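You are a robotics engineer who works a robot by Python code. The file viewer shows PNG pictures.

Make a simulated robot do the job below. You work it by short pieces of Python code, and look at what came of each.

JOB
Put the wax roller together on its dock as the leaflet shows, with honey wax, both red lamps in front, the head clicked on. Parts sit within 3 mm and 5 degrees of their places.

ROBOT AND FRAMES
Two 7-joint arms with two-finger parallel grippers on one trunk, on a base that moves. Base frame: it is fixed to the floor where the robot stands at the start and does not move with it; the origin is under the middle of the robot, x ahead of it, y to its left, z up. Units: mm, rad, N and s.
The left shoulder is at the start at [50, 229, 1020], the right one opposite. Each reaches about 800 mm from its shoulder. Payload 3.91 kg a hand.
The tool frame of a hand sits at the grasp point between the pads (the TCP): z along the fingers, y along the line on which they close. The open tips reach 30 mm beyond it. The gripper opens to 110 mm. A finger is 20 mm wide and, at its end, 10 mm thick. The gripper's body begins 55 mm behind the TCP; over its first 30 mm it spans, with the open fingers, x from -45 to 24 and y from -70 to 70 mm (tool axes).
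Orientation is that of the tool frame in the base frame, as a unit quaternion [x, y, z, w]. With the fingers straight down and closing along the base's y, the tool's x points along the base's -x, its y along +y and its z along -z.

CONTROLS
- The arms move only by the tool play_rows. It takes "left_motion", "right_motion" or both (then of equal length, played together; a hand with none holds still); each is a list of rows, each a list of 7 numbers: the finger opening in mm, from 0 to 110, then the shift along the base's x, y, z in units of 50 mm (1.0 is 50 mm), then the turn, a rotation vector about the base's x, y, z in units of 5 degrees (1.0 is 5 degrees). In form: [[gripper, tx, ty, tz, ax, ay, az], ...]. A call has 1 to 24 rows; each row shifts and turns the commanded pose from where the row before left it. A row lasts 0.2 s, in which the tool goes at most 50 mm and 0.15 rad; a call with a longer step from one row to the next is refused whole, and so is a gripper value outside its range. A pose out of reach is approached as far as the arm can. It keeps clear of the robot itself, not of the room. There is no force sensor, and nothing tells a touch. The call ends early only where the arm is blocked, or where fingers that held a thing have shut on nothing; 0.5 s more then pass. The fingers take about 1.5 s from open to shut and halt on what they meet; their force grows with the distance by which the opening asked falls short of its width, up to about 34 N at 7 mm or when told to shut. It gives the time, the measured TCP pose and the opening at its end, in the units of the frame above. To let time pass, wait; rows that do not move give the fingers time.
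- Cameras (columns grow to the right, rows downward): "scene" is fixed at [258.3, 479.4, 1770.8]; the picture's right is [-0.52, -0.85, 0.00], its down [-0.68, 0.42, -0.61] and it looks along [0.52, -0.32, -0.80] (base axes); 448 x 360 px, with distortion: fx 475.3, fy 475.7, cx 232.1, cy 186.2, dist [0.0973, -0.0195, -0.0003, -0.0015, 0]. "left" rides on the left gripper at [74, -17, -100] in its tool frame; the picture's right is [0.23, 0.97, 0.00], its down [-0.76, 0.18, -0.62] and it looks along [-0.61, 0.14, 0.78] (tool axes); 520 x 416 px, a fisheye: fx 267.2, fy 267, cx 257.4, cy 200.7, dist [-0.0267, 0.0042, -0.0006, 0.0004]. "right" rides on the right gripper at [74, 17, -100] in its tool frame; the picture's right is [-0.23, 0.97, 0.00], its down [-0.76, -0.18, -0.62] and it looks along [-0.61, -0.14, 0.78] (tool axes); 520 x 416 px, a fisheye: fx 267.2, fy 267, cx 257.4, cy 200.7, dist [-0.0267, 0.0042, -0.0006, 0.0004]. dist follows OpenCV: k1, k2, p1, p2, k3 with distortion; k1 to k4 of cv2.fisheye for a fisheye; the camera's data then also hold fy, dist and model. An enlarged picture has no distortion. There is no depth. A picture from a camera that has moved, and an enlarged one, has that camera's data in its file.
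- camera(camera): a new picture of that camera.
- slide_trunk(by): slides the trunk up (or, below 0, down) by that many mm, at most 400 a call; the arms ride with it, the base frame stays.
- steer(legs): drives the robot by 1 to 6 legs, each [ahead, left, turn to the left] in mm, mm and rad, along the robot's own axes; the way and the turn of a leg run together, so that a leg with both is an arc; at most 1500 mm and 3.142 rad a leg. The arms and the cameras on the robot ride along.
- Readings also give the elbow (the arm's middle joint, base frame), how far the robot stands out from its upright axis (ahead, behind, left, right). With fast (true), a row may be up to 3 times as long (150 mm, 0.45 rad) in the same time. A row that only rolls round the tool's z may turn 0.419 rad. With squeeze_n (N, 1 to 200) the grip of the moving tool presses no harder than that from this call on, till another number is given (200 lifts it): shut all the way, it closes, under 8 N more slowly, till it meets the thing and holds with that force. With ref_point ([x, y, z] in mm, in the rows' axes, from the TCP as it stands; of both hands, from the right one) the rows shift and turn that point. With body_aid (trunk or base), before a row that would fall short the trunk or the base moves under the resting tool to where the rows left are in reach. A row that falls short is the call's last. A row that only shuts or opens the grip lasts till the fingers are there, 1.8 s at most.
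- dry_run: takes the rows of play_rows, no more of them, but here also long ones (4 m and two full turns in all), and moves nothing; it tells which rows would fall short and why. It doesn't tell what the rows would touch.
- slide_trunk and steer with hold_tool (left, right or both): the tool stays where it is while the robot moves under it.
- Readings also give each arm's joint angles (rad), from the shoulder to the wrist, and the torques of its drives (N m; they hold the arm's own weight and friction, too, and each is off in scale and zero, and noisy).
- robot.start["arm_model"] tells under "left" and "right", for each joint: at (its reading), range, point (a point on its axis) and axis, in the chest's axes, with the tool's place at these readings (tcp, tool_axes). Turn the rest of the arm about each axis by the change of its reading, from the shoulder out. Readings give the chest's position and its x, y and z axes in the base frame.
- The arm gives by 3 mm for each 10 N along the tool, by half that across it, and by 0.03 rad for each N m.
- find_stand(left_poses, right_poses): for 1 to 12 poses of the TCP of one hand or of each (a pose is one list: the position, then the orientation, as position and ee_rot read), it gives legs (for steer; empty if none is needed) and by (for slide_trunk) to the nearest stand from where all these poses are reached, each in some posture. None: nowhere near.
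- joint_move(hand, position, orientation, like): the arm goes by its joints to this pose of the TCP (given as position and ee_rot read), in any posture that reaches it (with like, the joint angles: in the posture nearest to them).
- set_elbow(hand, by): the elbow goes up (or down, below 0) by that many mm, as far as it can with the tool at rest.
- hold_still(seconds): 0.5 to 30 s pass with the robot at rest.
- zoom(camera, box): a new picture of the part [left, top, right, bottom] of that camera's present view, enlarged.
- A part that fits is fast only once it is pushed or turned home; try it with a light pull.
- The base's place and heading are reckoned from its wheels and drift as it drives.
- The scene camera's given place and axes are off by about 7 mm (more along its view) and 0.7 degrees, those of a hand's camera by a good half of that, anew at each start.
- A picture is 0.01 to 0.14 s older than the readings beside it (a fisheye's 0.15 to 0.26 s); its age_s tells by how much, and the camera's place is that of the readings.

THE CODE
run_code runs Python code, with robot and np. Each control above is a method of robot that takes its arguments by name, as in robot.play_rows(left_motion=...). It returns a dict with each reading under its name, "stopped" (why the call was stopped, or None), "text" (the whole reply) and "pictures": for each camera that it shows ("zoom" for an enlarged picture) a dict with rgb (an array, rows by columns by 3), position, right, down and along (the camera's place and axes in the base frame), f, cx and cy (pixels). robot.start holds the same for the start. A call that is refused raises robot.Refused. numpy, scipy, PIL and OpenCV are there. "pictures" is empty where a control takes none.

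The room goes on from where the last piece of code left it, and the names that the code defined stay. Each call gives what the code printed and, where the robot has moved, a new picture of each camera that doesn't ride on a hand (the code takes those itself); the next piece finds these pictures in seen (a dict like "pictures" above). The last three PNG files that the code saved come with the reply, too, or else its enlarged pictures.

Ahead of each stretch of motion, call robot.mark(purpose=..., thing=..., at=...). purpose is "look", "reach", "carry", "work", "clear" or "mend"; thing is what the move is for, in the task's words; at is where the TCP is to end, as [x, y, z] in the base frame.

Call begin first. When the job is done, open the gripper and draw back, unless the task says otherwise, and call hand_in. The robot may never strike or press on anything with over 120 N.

Request:
begin()

```text
The code runs in /workdir/runs/start0.
clock: 0.0
left_position: [393.7, 364.0, 1131.5]
left_ee_rot: [-0.001, 1.0, 0.001, 0.0]
left_opening: 110.1
left_joint angles: [-0.23, 2.337, 0.581, 1.485, 2.316, -1.824, 0.335]
left_joint torques: [8.8, 7.15, 5.1, -3.55, -0.08, -0.01, -0.03]
left_elbow: [115.3, 443.4, 1233.5]
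right_position: [443.2, 5.3, 1182.2]
right_ee_rot: [0.0, 1.0, 0.0, 0.0]
right_opening: 109.8
right_joint angles: [2.344, -0.028, -1.667, 0.796, -0.904, 2.011, -2.203]
right_joint torques: [13.94, 3.74, 2.14, -3.58, -0.09, 0.06, 0.0]
right_elbow: [274.0, -200.2, 1231.4]
trunk travel left (down, up): [-240.0, 263.0]
robot x, y, heading: [-2.0, -3.1, 0.002]
stands out: [490.0, 295.0, 516.0, 295.0]
chest position: [1.0, 0.8, 1020.3]
chest axes: [[1.0, 0.0, 0.0], [0.0, 1.0, 0.0], [0.0, 0.0, 1.0]]
at 0 s; pictures: scene
```

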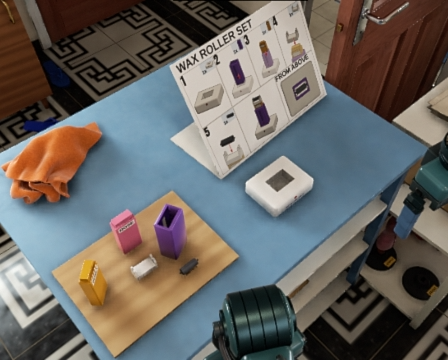

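```python
from PIL import Image
import cv2
print(robot.start.keys())
print(robot.start['text'])
print(robot.start['arm_model'])
def sv(p,name,scale=1):
    im=Image.fromarray(np.asarray(p['rgb']).astype(np.uint8))
    if scale!=1: im=im.resize((int(im.width*scale),int(im.height*scale)),Image.LANCZOS)
    im.save(name); return im.size
z1=robot.zoom(camera='scene',box=[160,0,340,180]); print(z1['text'], sv(z1['pictures']['zoom'],'z1.png'))
z2=robot.zoom(camera='scene',box=[60,180,230,330]); print(sv(z2['pictures']['zoom'],'z2.png'))
z3=robot.zoom(camera='scene',box=[235,145,325,225]); print(sv(z3['pictures']['zoom'],'z3.png'))
print({k:v for k,v in z1['pictures']['zoom'].items() if k!='rgb'})
```

```text
dict_keys(['stopped', 'text', 'clock', 'left_position', 'left_ee_rot', 'left_opening', 'left_joint angles', 'left_joint torques', 'left_elbow', 'right_position', 'right_ee_rot', 'right_opening', 'right_joint angles', 'right_joint torques', 'right_elbow', 'trunk travel left (down, up)', 'robot x, y, heading', 'stands out', 'chest position', 'chest axes', 'pictures', 'arm_model'])
clock: 0.0
left_position: [393.7, 364.0, 1131.5]
left_ee_rot: [-0.001, 1.0, 0.001, 0.0]
left_opening: 110.1
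left_joint angles: [-0.23, 2.337, 0.581, 1.485, 2.316, -1.824, 0.335]
left_joint torques: [8.8, 7.15, 5.1, -3.55, -0.08, -0.01, -0.03]
left_elbow: [115.3, 443.4, 1233.5]
right_position: [443.2, 5.3, 1182.2]
right_ee_rot: [0.0, 1.0, 0.0, 0.0]
right_opening: 109.8
right_joint angles: [2.344, -0.028, -1.667, 0.796, -0.904, 2.011, -2.203]
right_joint torques: [13.94, 3.74, 2.14, -3.58, -0.09, 0.06, 0.0]
right_elbow: [274.0, -200.2, 1231.4]
trunk travel left (down, up): [-240.0, 263.0]
robot x, y, heading: [-2.0, -3.1, 0.002]
stands out: [490.0, 295.0, 516.0, 295.0]
chest position: [1.0, 0.8, 1020.3]
chest axes: [[1.0, 0.0, 0.0], [0.0, 1.0, 0.0], [0.0, 0.0, 1.0]]
{'left': {'at': [-0.23021, 2.33734, 0.58102, 1.48562, 2.3157, -1.82422, 0.33598], 'range': [[-1.15192, 2.96706], [-0.40143, 2.56563], [-2.56563, 2.56563], [0.03491, 2.51327], [-2.86234, 2.86234], [-2.00713, 2.00713], [-3.00197, 3.00197]], 'point': [[50.0, 164.6, 0.0], [50.0, 229.0, 0.0], [64.7, 296.0, 62.8], [117.1, 444.7, 213.2], [206.5, 429.2, 250.5], [393.0, 364.3, 301.7], [393.0, 364.3, 246.7]], 'axis': [[0.0, -1.0, 0.0], [0.9736, 0.0, -0.2281], [-0.1582, -0.7203, -0.6753], [0.3971, 0.5798, -0.7115], [-0.9142, 0.318, -0.2511], [-0.3285, -0.9445, -0.0003], [-0.0004, -0.0002, 1.0]], 'slides': [False, False, False, False, False, False, False], 'tcp': [393.1, 364.3, 111.7], 'tool_axes': [[-1.0, -0.0012, -0.0004], [-0.0012, 1.0, 0.0002], [0.0004, 0.0002, -1.0]]}, 'right': {'at': [2.34363, -0.02793, -1.66714, 0.79517, -0.90373, 2.00992, -2.20295], 'range': [[-1.15192, 2.96706], [-0.40143, 2.56563], [-2.56563, 2.56563], [0.03491, 2.51327], [-2.86234, 2.86234], [-2.00713, 2.00713], [-3.00197, 3.00197]], 'point': [[50.0, -164.6, 0.0], [50.0, -229.0, 0.0], [116.6, -226.4, 64.9], [272.8, -200.5, 214.6], [333.7, -143.9, 266.7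], [442.8, 5.0, 353.5], [442.8, 5.0, 298.5]], 'axis': [[0.0, -1.0, 0.0], [0.6982, 0.0, -0.7159], [0.7156, 0.0279, 0.698], [-0.6969, 0.0961, 0.7107], [0.5348, 0.7299, 0.4257], [-0.8065, 0.5912, -0.0004], [0.0007, 0.0002, -1.0]], 'slides': [False, False, False, False, False, False, False], 'tcp': [442.9, 5.0, 163.5], 'tool_axes': [[-1.0, 0.0005, -0.0007], [0.0005, 1.0, 0.0002], [0.0007, 0.0002, -1.0]]}}
2.03 times; it has an f, cx and cy of its own (448, 358)
(448, 358)
(448, 358)
{'position': array([ 258.3,  479.4, 1770.8]), 'right': array([-0.5221, -0.8529,  0.    ]), 'down': array([-0.6785,  0.4153, -0.6059]), 'along': array([ 0.5168, -0.3164, -0.7955]), 'f': 962.6, 'cx': 187.9, 'cy': 370.7, 'age_s': 0.1}
at 0 s; pictures: z1.png, z2.png, z3.png
```

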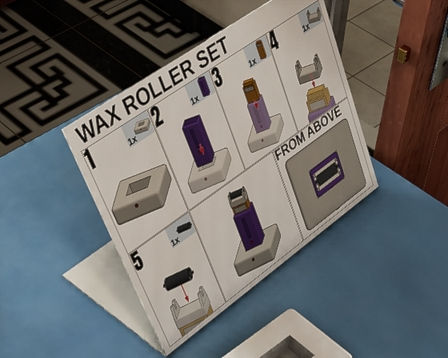

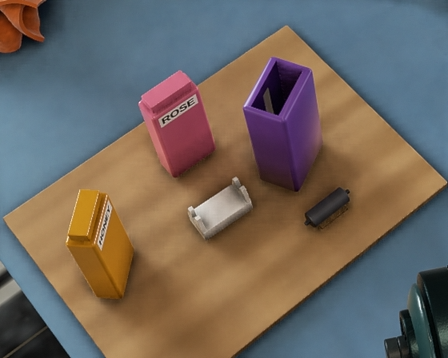

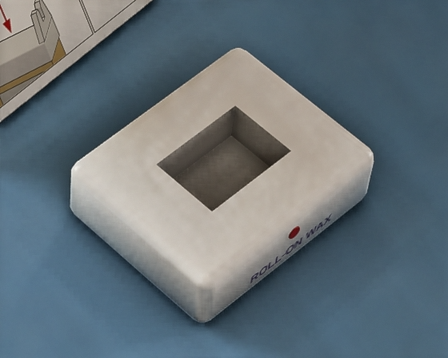

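```python
def Z(box,cam='scene'):
    return robot.zoom(camera=cam,box=box)['pictures']['zoom']
def mosaic(ps,name,cols=2,scale=1.5):
    ims=[Image.fromarray(np.asarray(p['rgb']).astype(np.uint8)) for p in ps]
    ims=[im.resize((int(im.width*scale),int(im.height*scale)),Image.LANCZOS) for im in ims]
    w=max(i.width for i in ims);h=max(i.height for i in ims)
    rows=(len(ims)+cols-1)//cols
    M=Image.new('RGB',(w*cols,h*rows))
    for k,im in enumerate(ims): M.paste(im,((k%cols)*w,(k//cols)*h))
    M.save(name)
def B(cx,cy,w): return [cx-w/2,cy-w*0.4,cx+w/2,cy+w*0.4]
ps=[Z(B(207,90,74)),Z(B(236,72,74)),Z(B(266,55,74)),Z(B(293,38,74))]
mosaic(ps,'a.png')
ps=[Z(B(229,142,74)),Z(B(263,117,74)),Z(B(301,87,74)),Z(B(280,185,80))]
mosaic(ps,'b.png')
ps=[Z(B(93,282,74)),Z(B(125,230,74)),Z(B(170,232,80)),Z(B(165,266,80))]
mosaic(ps,'c.png')
```

```text
at 0 s; pictures: a.png, b.png, c.png
```

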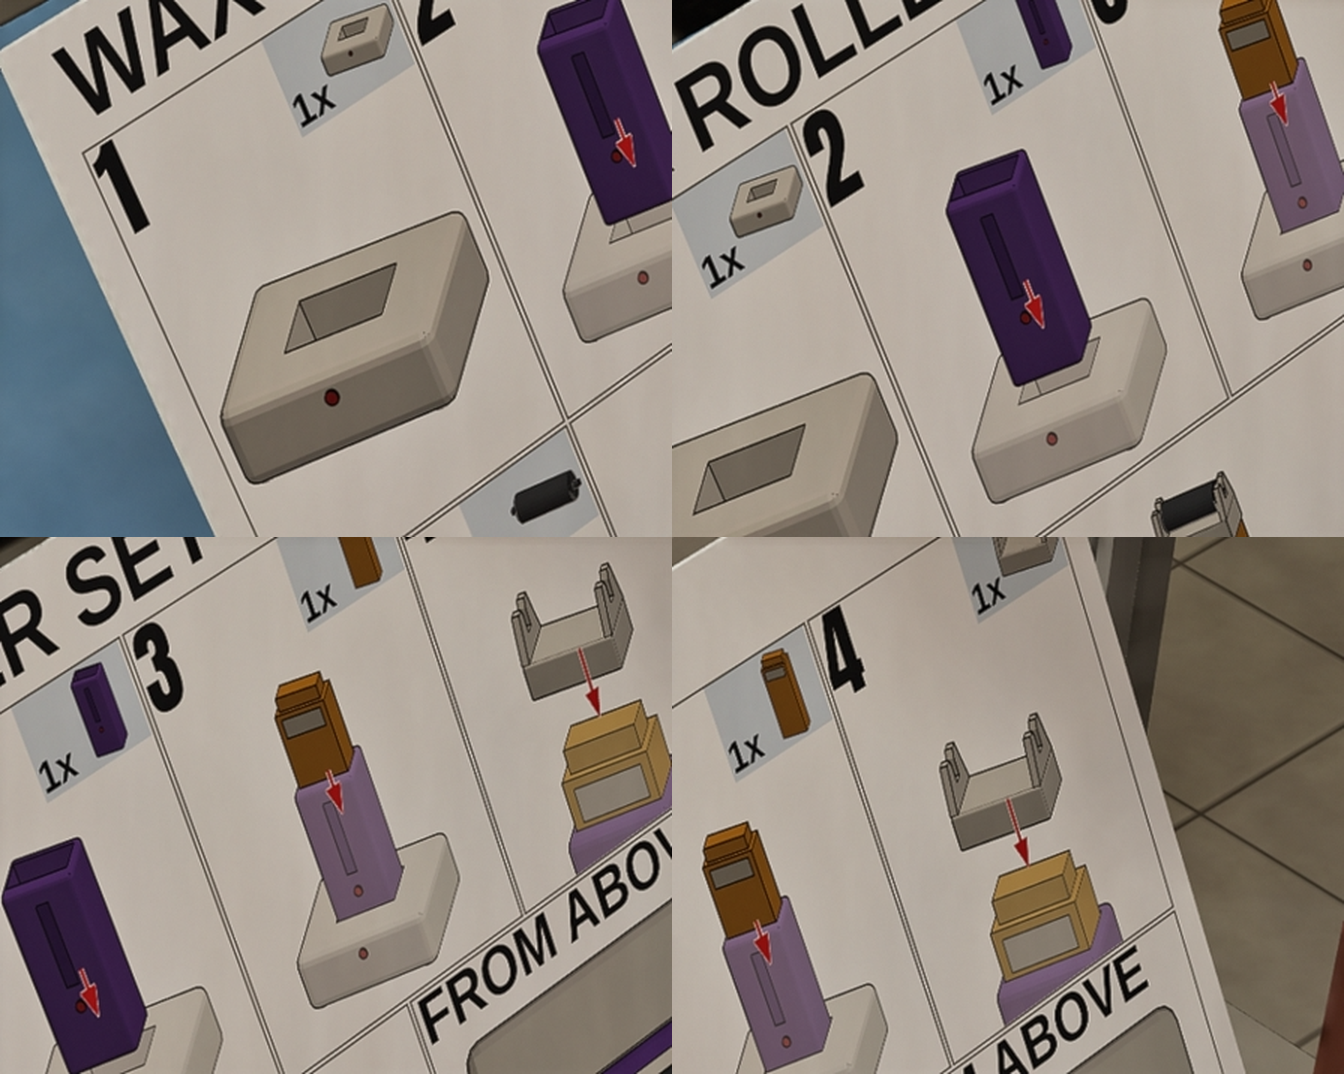

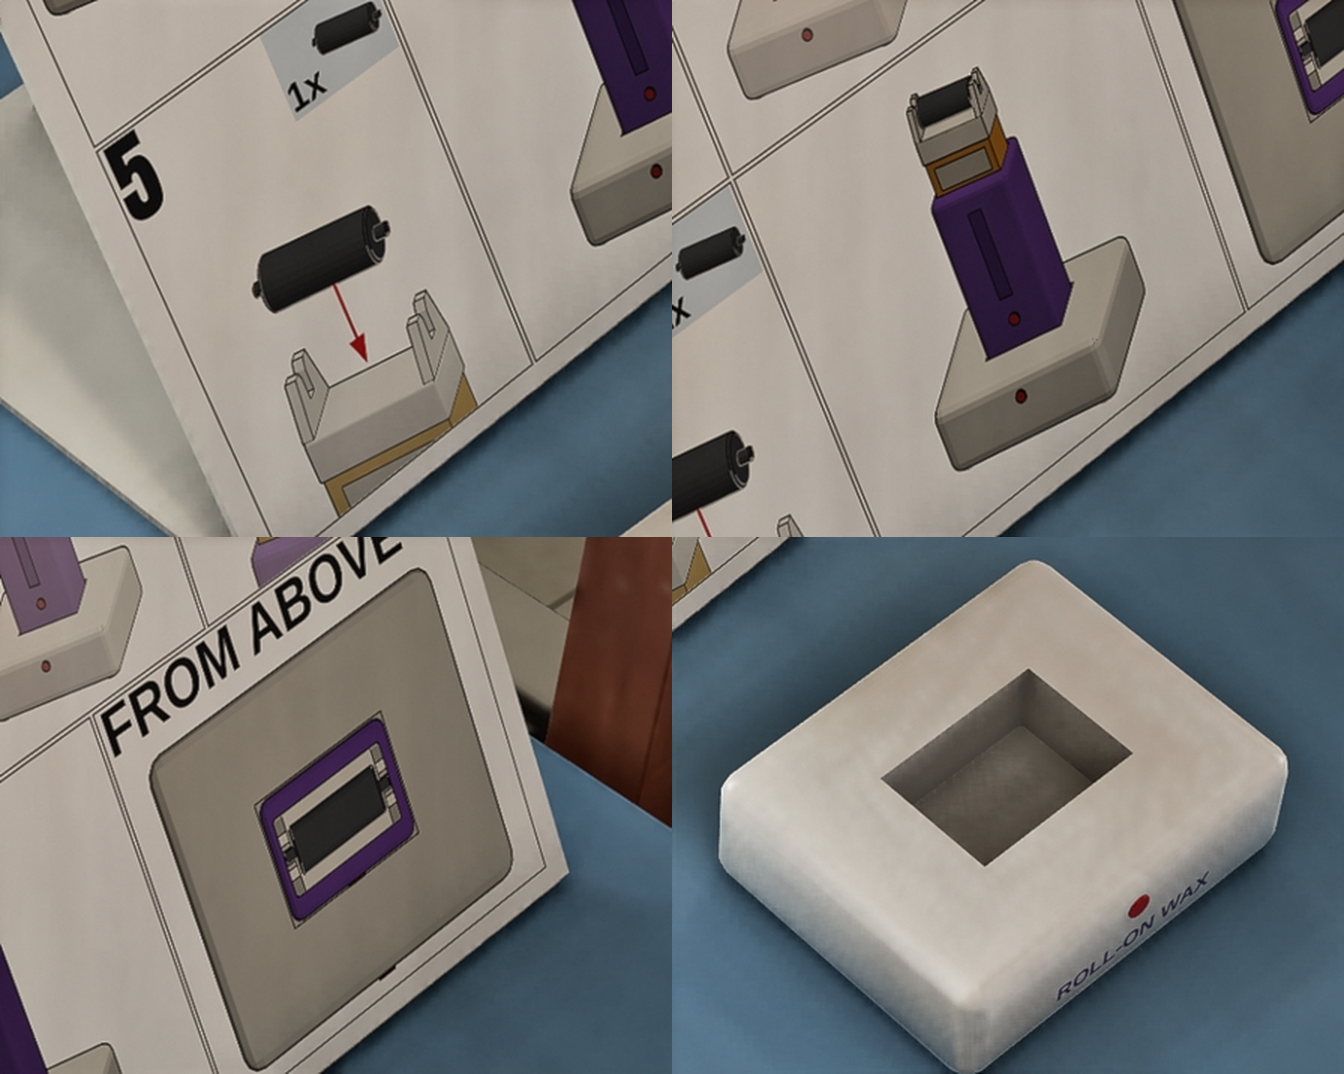

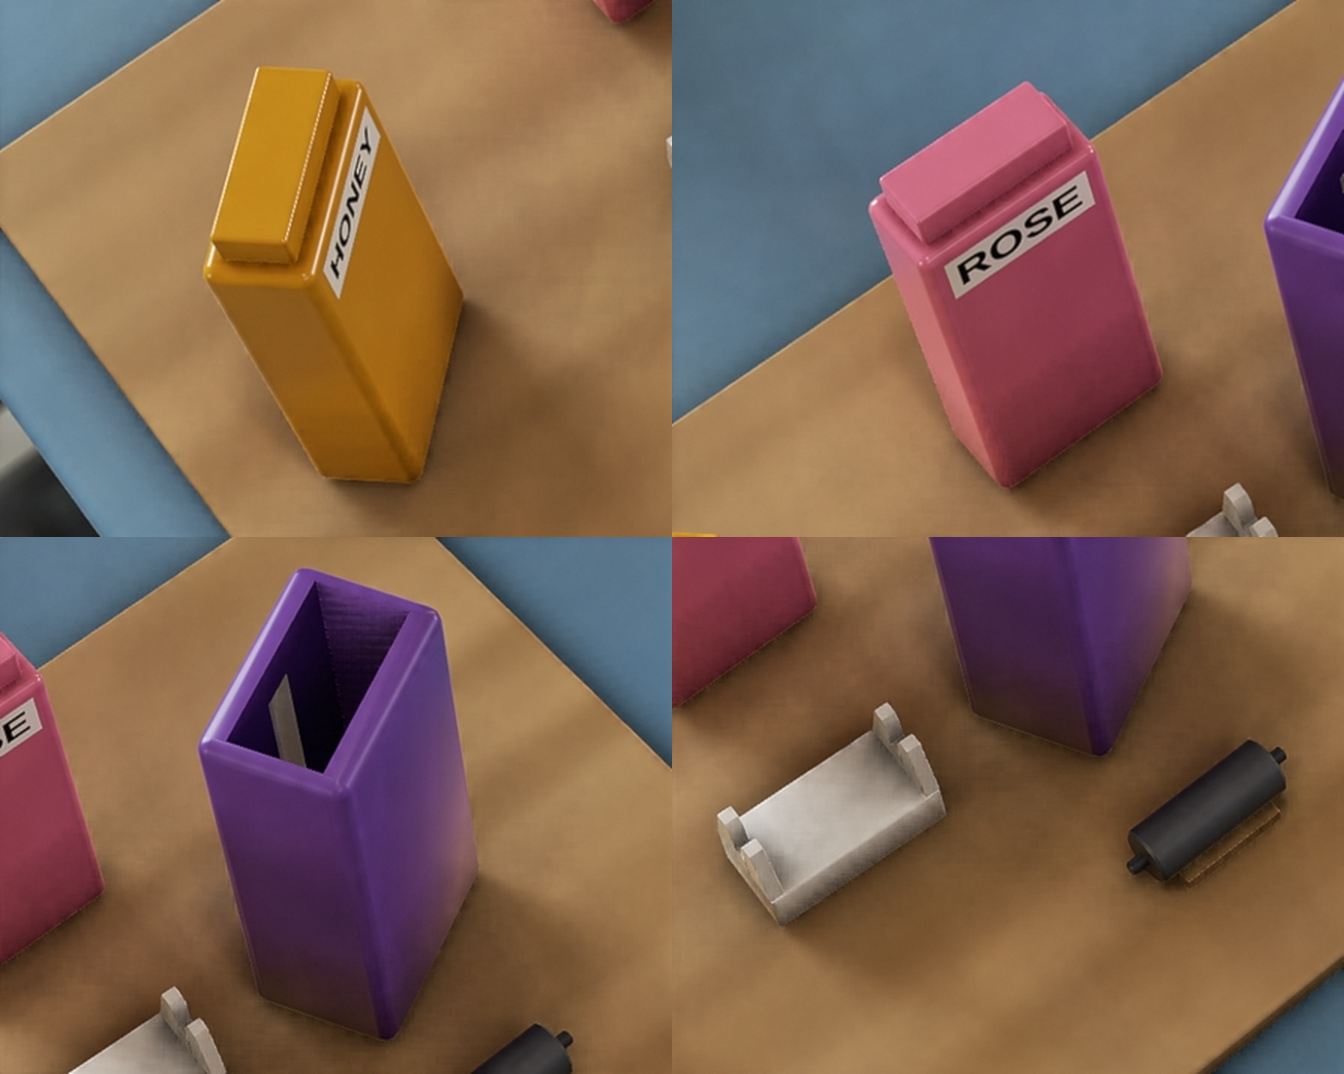

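```python
L0=robot.camera(camera='left')['pictures']['left']; R0=robot.camera(camera='right')['pictures']['right']
S0=robot.camera(camera='scene')['pictures']['scene']
for p in (L0,R0,S0): print({k:v for k,v in p.items() if k!='rgb'})
sv(L0,'l.png',2);sv(R0,'r.png',2);sv(S0,'s.png',2.5)
```

```text
{'position': array([ 318.8,  347.4, 1232.1]), 'right': array([-2.285e-01,  9.736e-01, -7.000e-04]), 'down': array([0.7612, 0.179 , 0.6233]), 'along': array([ 0.607 ,  0.1419, -0.7819]), 'f': 267.2, 'cx': 257.4, 'cy': 200.7, 'fy': 267.0, 'dist': array([-0.0267,  0.0042, -0.0006,  0.0004]), 'model': 'fisheye', 'age_s': 0.237}
{'position': array([ 367.9,   22.5, 1283.4]), 'right': array([2.277e-01, 9.737e-01, 5.000e-04]), 'down': array([ 0.7604, -0.1781,  0.6245]), 'along': array([ 0.6081, -0.1418, -0.781 ]), 'f': 267.2, 'cx': 257.4, 'cy': 200.7, 'fy': 267.0, 'dist': array([-0.0267,  0.0042, -0.0006,  0.0004]), 'model': 'fisheye', 'age_s': 0.211}
{'position': array([ 258.3,  479.4, 1770.8]), 'right': array([-0.5221, -0.8529,  0.    ]), 'down': array([-0.6785,  0.4153, -0.6059]), 'along': array([ 0.5168, -0.3164, -0.7955]), 'f': 475.3, 'cx': 232.1, 'cy': 186.2, 'fy': 475.7, 'dist': array([ 0.0973, -0.0195, -0.0003, -0.0015,  0.    ]), 'model': 'radial', 'age_s': 0.1}
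at 0 s; pictures: l.png, r.png, s.png
```

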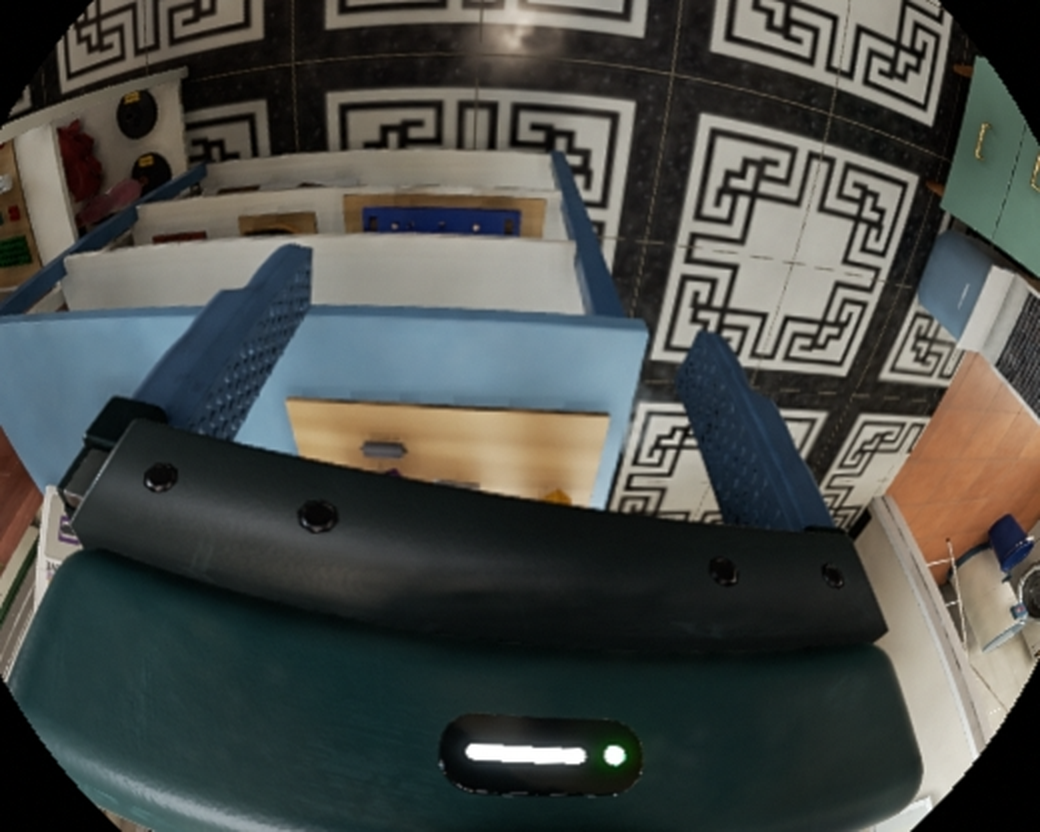

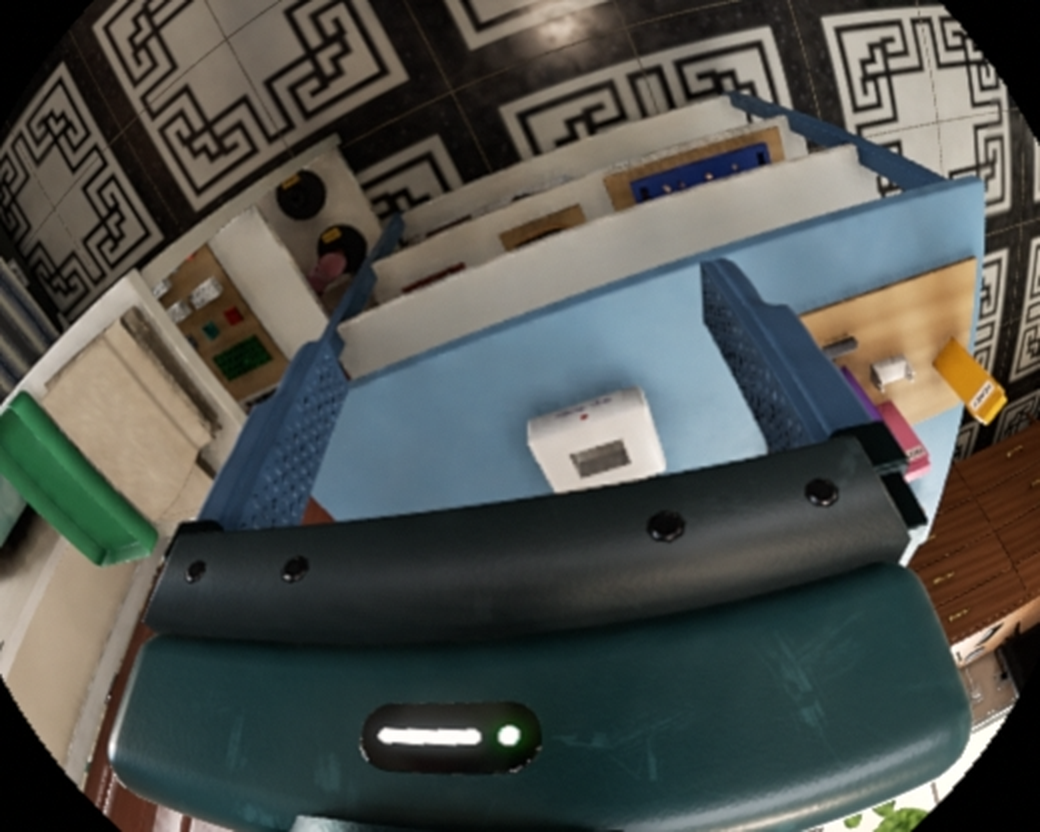

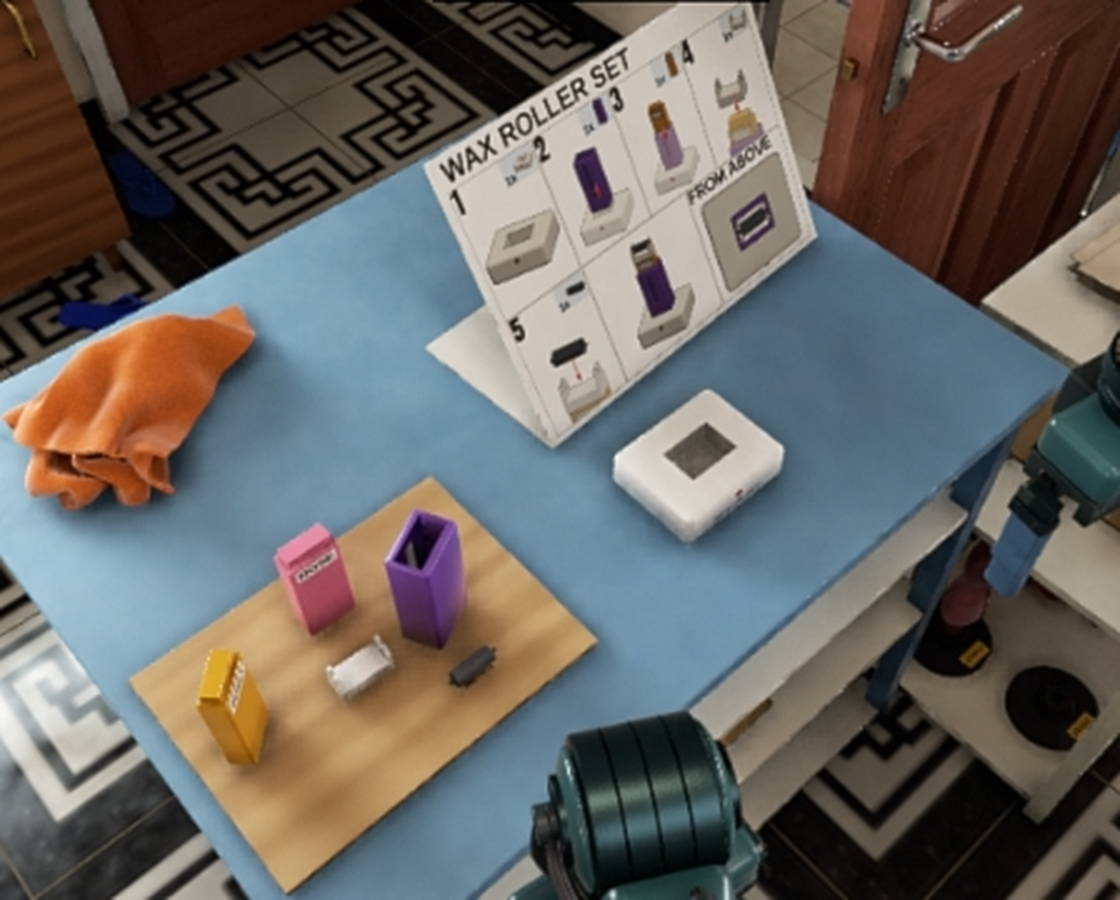

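```python
from scipy.spatial.transform import Rotation as Rot
from scipy.optimize import least_squares
def axes(p): return np.array([p['right'],p['down'],p['along']],float)
def ray(p,u,v):
    f=p['f'];fy=p.get('fy',f)
    K=np.array([[f,0,p['cx']],[0,fy,p['cy']],[0,0,1.]])
    pt=np.array([[[u,v]]],float)
    if p.get('model')=='fisheye': x,y=cv2.fisheye.undistortPoints(pt,K,np.array(p['dist'],float))[0,0]
    elif p.get('model')=='radial': x,y=cv2.undistortPoints(pt,K,np.array(p['dist'],float))[0,0]
    else: x,y=(u-p['cx'])/f,(v-p['cy'])/fy
    d=axes(p).T@np.array([x,y,1.]); return np.array(p['position'],float),d/np.linalg.norm(d)
def proj(p,X):
    X=np.atleast_2d(np.array(X,float)); c=(X-p['position'])@axes(p).T
    f=p['f'];fy=p.get('fy',f)
    K=np.array([[f,0,p['cx']],[0,fy,p['cy']],[0,0,1.]])
    if p.get('model')=='fisheye': return cv2.fisheye.projectPoints(c[None],np.zeros(3),np.zeros(3),K,np.array(p['dist'],float))[0][0]
    if p.get('model')=='radial': return cv2.projectPoints(c,np.zeros(3),np.zeros(3),K,np.array(p['dist'],float))[0][:,0]
    return np.c_[c[:,0]/c[:,2]*f+p['cx'],c[:,1]/c[:,2]*fy+p['cy']]
def onz(p,u,v,z):
    o,d=ray(p,u,v); return o+d*(z-o[2])/d[2]
def tri(obs):
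    A=np.zeros((3,3));b=np.zeros(3);rs=[]
    for p,u,v in obs:
        o,d=ray(p,u,v);M=np.eye(3)-np.outer(d,d);A+=M;b+=M@o;rs.append((M,o))
    X=np.linalg.solve(A,b); return X,[round(float(np.linalg.norm(M@(X-o))),2) for M,o in rs]
np.set_printoptions(precision=2,suppress=True)
rD=Z(B(298,222,88),'right'); rP=Z(B(455,190,110),'right'); lR=Z(B(195,222,110),'left')
sD=Z(B(280,185,80)); sH=Z(B(93,282,74)); sP=Z(B(170,232,80)); sR=Z(B(165,266,80))
for p in (rD,rP,lR,sD): print(p['rgb'].shape,{k:v for k,v in p.items() if k!='rgb'})
sv(rD,'a.png',2);sv(rP,'b.png',2);sv(lR,'c.png',2)
```

```text
(520, 520, 3) {'position': array([ 367.9,   22.5, 1283.4]), 'right': array([0.23, 0.97, 0.  ]), 'down': array([ 0.76, -0.18,  0.62]), 'along': array([ 0.61, -0.14, -0.78]), 'f': 1498.6, 'cx': 19.1, 'cy': 133.0, 'age_s': 0.211}
(520, 520, 3) {'position': array([ 367.9,   22.5, 1283.4]), 'right': array([0.23, 0.97, 0.  ]), 'down': array([ 0.76, -0.18,  0.62]), 'along': array([ 0.61, -0.14, -0.78]), 'f': 584.2, 'cx': -348.8, 'cy': 297.7, 'age_s': 0.211}
(520, 520, 3) {'position': array([ 318.8,  347.4, 1232.1]), 'right': array([-0.23,  0.97, -0.  ]), 'down': array([0.76, 0.18, 0.62]), 'along': array([ 0.61,  0.14, -0.78]), 'f': 1138.6, 'cx': 551.5, 'cy': 158.6, 'age_s': 0.237}
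(358, 448, 3) {'position': array([ 258.3,  479.4, 1770.8]), 'right': array([-0.52, -0.85,  0.  ]), 'down': array([-0.68,  0.42, -0.61]), 'along': array([ 0.52, -0.32, -0.8 ]), 'f': 2665.0, 'cx': -44.2, 'cy': 186.0, 'age_s': 0.1}
at 0 s; pictures: a.png, b.png, c.png
```

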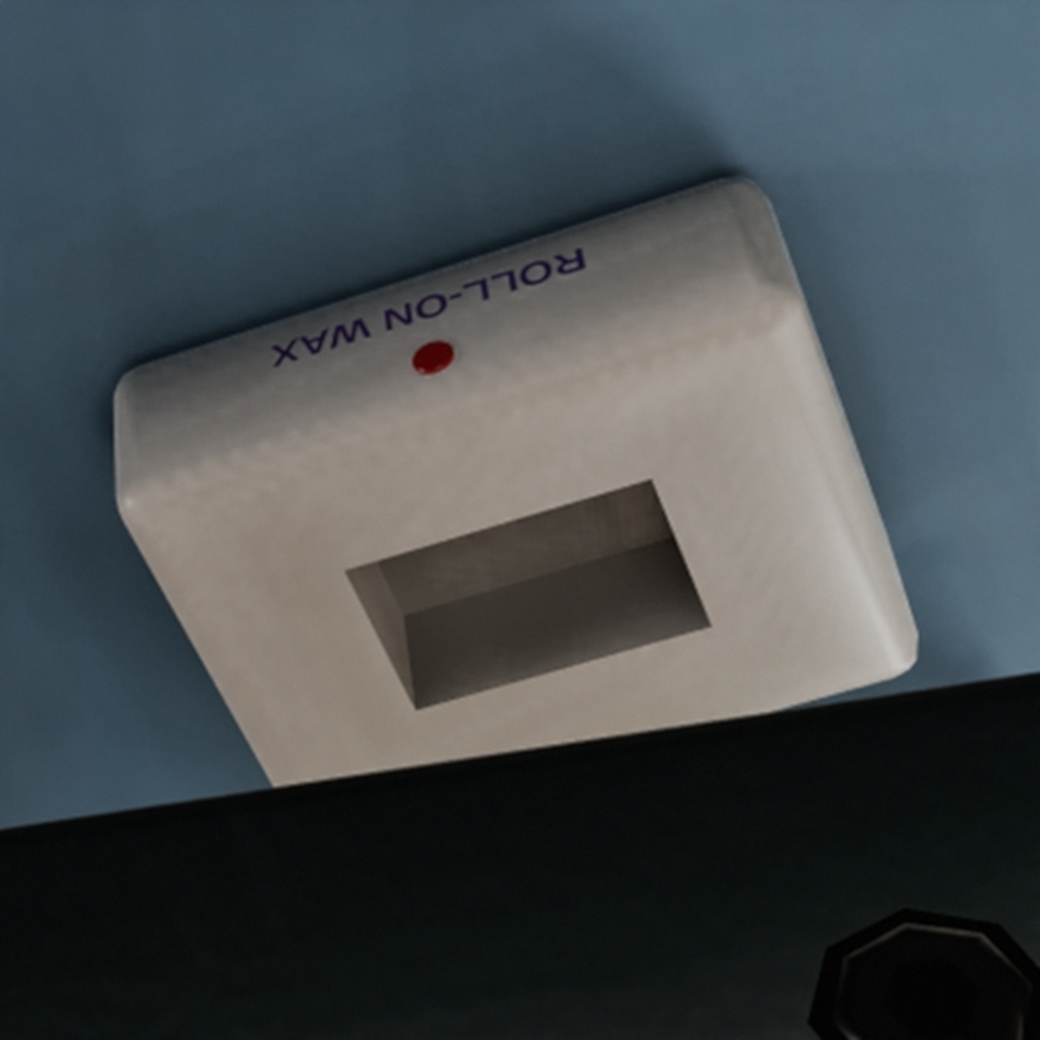

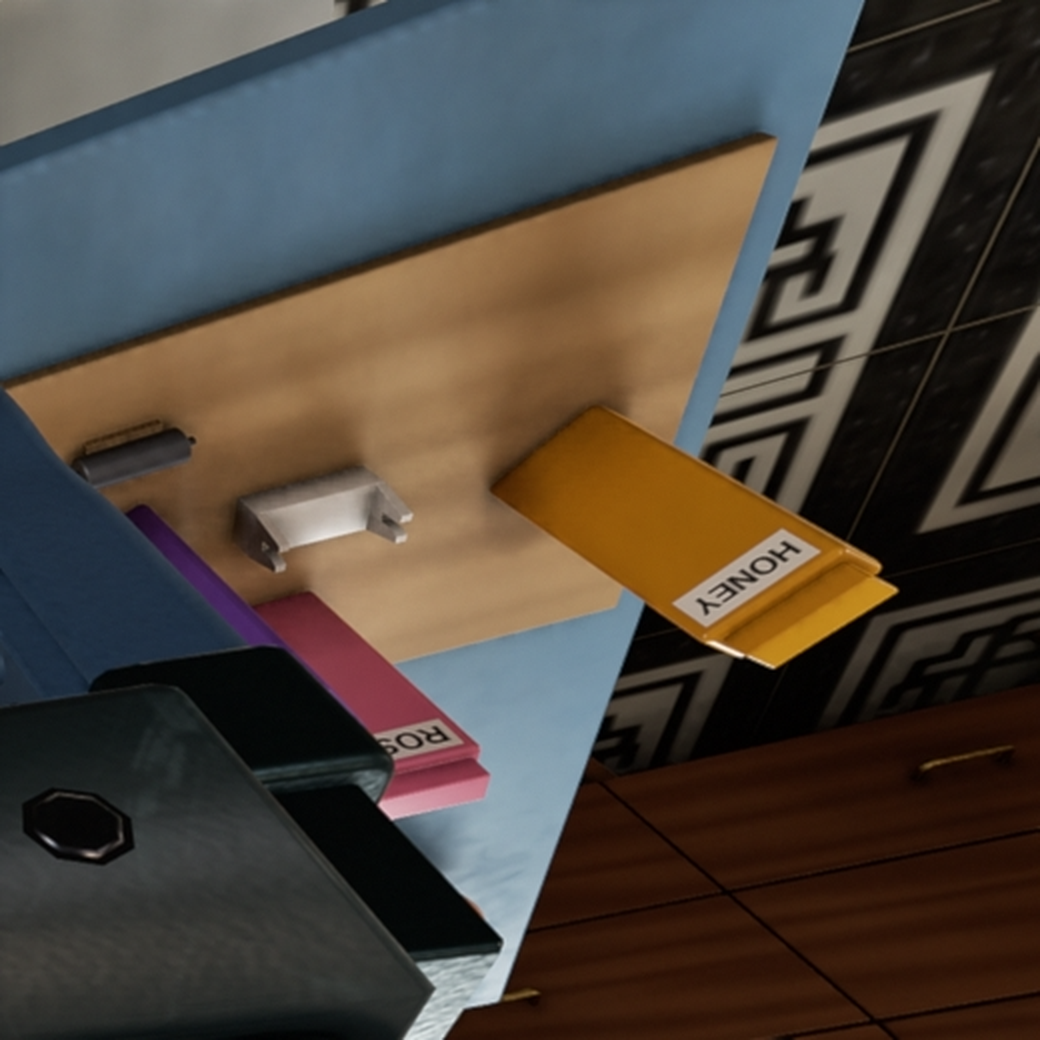

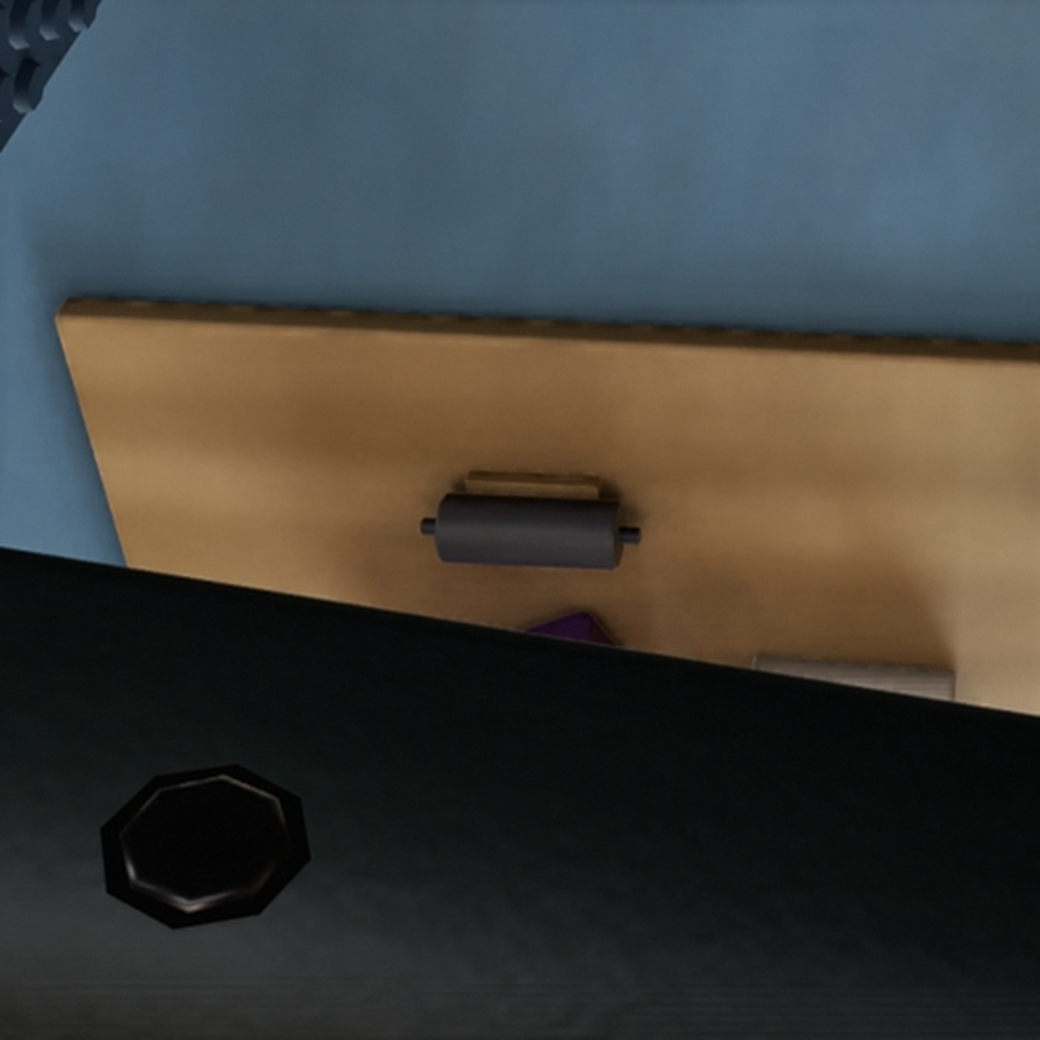

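```python
def P(p,x,y,s=2,ox=0,oy=0): return (p,(x-ox+.5)/s-.5,(y-oy+.5)/s-.5)
pairs={'FL':(P(sD,882,779,1.5,672,537),P(rD,710,626)),'FR':(P(sD,1029,669,1.5,672,537),P(rD,416,710)),
'NR':(P(sD,1132,753,1.5,672,537),P(rD,346,571)),'NL':(P(sD,986,866,1.5,672,537),P(rD,652,479)),
'lamp':(P(sD,1138,906,1.5,672,537),P(rD,433,357)),
'FRbot':(P(sD,1023,725,1.5,672,537),P(rD,405,614)),
'h1':(P(sH,323,266,1.5),P(rP,820,551)),'h2':(P(sH,340,298,1.5),P(rP,782,530)),'h3':(P(sH,366,108,1.5),P(rP,706,627)),'h4':(P(sH,380,140,1.5),P(rP,673,604)),
'hb':(P(sH,464,298,1.5),P(rP,493,489)),'htop':(P(sH,257,67,1.5),P(rP,775,668)),'htop2':(P(sH,213,240,1.5),P(rP,898,591)),
'pinR':(P(sR,1283,752,1.5,672,537),P(lR,421,526)),'pinL':(P(sR,1132,867,1.5,672,537),P(lR,641,536)),'pinL2':(P(sR,1132,867,1.5,672,537),P(rP,195,440)),'pinL3':(P(lR,641,536),P(rP,195,440)),
'boardNR':(P(S0,597,641,2.5),P(lR,56,317)),'boardNL':(P(S0,287,891,2.5),P(rP,776,140),P(L0,609,416))}
for k,v in pairs.items(): print(k,*tri(v))
```

```text
FL [806.72  52.53 875.17] [3.9, 3.9]
FR [819.32  -6.95 873.18] [4.0, 4.0]
NR [778.49 -14.23 872.88] [4.22, 4.22]
NL [765.22  45.45 875.87] [4.31, 4.31]
lamp [739.78   9.81 860.84] [4.53, 4.53]
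FRbot [818.06  -6.59 848.15] [4.36, 4.36]
h1 [735.23 493.24 948.82] [2.64, 2.64]
h2 [734.89 492.98 935.38] [2.12, 2.12]
h3 [766.1  471.78 948.35] [1.88, 1.88]
h4 [765.98 471.92 934.6 ] [1.76, 1.76]
hb [768.28 470.   851.11] [2.17, 2.17]
htop [778.14 487.81 962.54] [1.98, 1.98]
htop2 [745.22 509.72 962.84] [1.72, 1.72]
pinR [738.6  273.63 823.36] [1.52, 1.52]
pinL [728.55 325.45 824.89] [0.15, 0.15]
pinL2 [708.8  331.79 856.46] [3.82, 3.82]
pinL3 [698.71 327.87 858.65] [3.02, 3.02]
boardNR [704.16 185.42 808.94] [3.52, 3.52]
boardNL [624.4  513.26 844.04] [6.12, 3.44, 6.78]
at 0 s; pictures: none, as the robot has not moved
```

```python
def corr(p,e):
    q=dict(p); A=axes(p)
    q['position']=np.array(p['position'])+A.T@e[:3]
    A2=(A.T@Rot.from_rotvec(e[3:]).as_matrix()).T
    q['right'],q['down'],q['along']=A2; return q
def camid(p):
    z=p['position'][2]
    return 0 if z>1700 else (1 if p['position'][1]>200 else 2)
pp=dict(pairs); pp['pinL']=pairs['pinL']+(P(rP,195,440),); del pp['pinL2'],pp['pinL3']
pp['tabNL']=(P(L0,646,331),P(R0,983,184))
def res0(x):
    E=x.reshape(3,6); r=[];X={}
    for k,v in pp.items():
        ob=[(corr(p,E[camid(p)]),u,w) for p,u,w in v]; X[k],_=tri(ob)
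        for p,u,w in ob:
            o,d=ray(p,u,w); r+=list((np.eye(3)-np.outer(d,d))@(X[k]-o)/(0.4 if not k.startswith(('tab','board')) else 1.5))
    r+=[(X['boardNR'][2]-X['boardNL'][2])/2,(X['pinL'][2]-X['pinR'][2])/1,(X['hb'][2]-X['boardNL'][2]-1)/2]
    r+=list(E[0,:3]/np.array([5,5,8]))+list(E[0,3:]/0.008)
    for i in (1,2): r+=list(E[i,:3]/3)+list(E[i,3:]/0.005)
    res0.X=X
    return np.array(r)
s=least_squares(res0,np.zeros(18),x_scale=np.tile([1,1,1,.002,.002,.002],3)); E0=s.x.reshape(3,6); res0(s.x)
print(s.cost,E0[:,:3],np.degrees(E0[:,3:]))
for k,v in res0.X.items(): print(k,v)
def sz(t,z): return onz(corr(t[0],E0[camid(t[0])]),t[1],t[2],z)
zb=res0.X['boardNL'][2]
print('table edge',sz(P(S0,690,707,2.5),zb-6),sz(P(S0,1065,375,2.5),zb-6))
print('leaflet',sz(P(S0,553,446,2.5),zb-6),sz(P(S0,817,238,2.5),zb-6))
for n,t in dict(a=(260,995),b=(392,1040),c=(479,880)).items(): print('heater bottom',sz(P(sP,*t,1.5,0,537),zb))
for h in (100,105,110,115):
    print(h,[sz(P(sP,*t,1.5,0,537),zb+h) for t in [(222,741),(325,773),(409,612),(315,581)]])
```

```text
10.407809714910698 [[ 4.22  2.26 -1.86]
 [ 0.42  1.82  1.86]
 [-0.33 -0.31 -1.02]] [[-0.43  0.31  0.35]
 [-0.11  0.08  0.13]
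 [ 0.14 -0.09 -0.38]]
FL [787.17  53.23 885.42]
FR [796.91  -3.91 886.37]
NR [757.23 -10.96 886.25]
NL [746.88  46.28 885.99]
lamp [721.19  11.81 872.47]
FRbot [795.94  -3.67 861.65]
h1 [726.08 489.42 948.07]
h2 [725.72 489.2  934.66]
h3 [756.24 467.69 948.05]
h4 [756.09 467.87 934.34]
hb [758.22 466.2  851.06]
htop [768.3  483.58 962.08]
htop2 [736.11 505.79 961.96]
pinR [706.92 280.33 857.28]
pinL [698.41 328.82 857.54]
boardNR [671.95 198.92 847.02]
boardNL [617.52 510.64 847.1 ]
tabNL [526.7  515.75 834.99]
table edge [580.32 164.12 841.1 ] [ 682.03 -374.    841.1 ]
leaflet [880.91 118.15 841.1 ] [ 977.67 -290.37  841.1 ]
heater bottom [764.94 340.74 847.1 ]
heater bottom [735.17 317.76 847.1 ]
heater bottom [765.07 275.81 847.1 ]
100 [array([776.72, 331.84, 947.1 ]), array([755.42, 314.85, 947.1 ]), array([786.12, 275.55, 947.1 ]), array([806.76, 291.04, 947.1 ])]
105 [array([773.55, 332.72, 952.1 ]), array([752.37, 315.84, 952.1 ]), array([782.88, 276.77, 952.1 ]), array([803.41, 292.17, 952.1 ])]
110 [array([770.37, 333.61, 957.1 ]), array([749.33, 316.82, 957.1 ]), array([779.65, 278.  , 957.1 ]), array([800.05, 293.3 , 957.1 ])]
115 [array([767.2 , 334.49, 962.1 ]), array([746.28, 317.81, 962.1 ]), array([776.42, 279.22, 962.1 ]), array([796.69, 294.43, 962.1 ])]
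at 0 s; pictures: none, as the robot has not moved
```

```python
lF1=Z(B(140,150,88),'left'); lF2=Z(B(360,195,88),'left')
rd0=robot.camera(camera='left')
def T_of(r,h): return np.array(r[h+'_position'],float),Rot.from_quat(r[h+'_ee_rot'])
print(rd0.keys())
from PIL import ImageDraw
def draw(p,segs,name=None,scale=2,pts=(),col=(255,0,0)):
    im=Image.fromarray(np.asarray(p['rgb']).astype(np.uint8)); im=im.resize((int(im.width*scale),int(im.height*scale)),Image.LANCZOS)
    d=ImageDraw.Draw(im)
    for a,b in segs:
        uv=(proj(p,np.linspace(a,b,8))+.5)*scale-.5; d.line([tuple(x) for x in uv],fill=col,width=1)
    for X in pts:
        u,v=(proj(p,X)[0]+.5)*scale-.5; d.ellipse([u-3,v-3,u+3,v+3],outline=(0,255,0))
    if name: im.save(name)
    return im
t,R=T_of(robot.start,'left')
segs=[]
for sg in (1,-1):
    c=[t+R.apply([x,sg*55,z]) for x,z in [(-10,-30),(-10,30),(10,30),(10,-30)]]
    segs+=[(c[i],c[i+1]) for i in range(3)]
draw(lF1,segs,'a.png');draw(lF2,segs,'b.png')
def Ry(yaw): return Rot.from_euler('z',yaw,degrees=True)*Rot.from_quat([0,1,0,0])
def pose(p,yaw): return list(p)+list(Ry(yaw).as_quat())
print(robot.find_stand(left_poses=[pose([773,306,950],-142),pose([773,306,1060],-142),pose([772,21,960],10),pose([772,21,1090],10),pose([749,489,950],55),pose([749,489,1060],55),pose([703,305,880],100),pose([772,21,1060],100)])['text'])
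```

```text
dict_keys(['stopped', 'text', 'taken', 'pictures'])
legs: [[300.0, 0.0, 0.0]]
by: 200.0
at 0 s; pictures: scene, a.png, b.png
```

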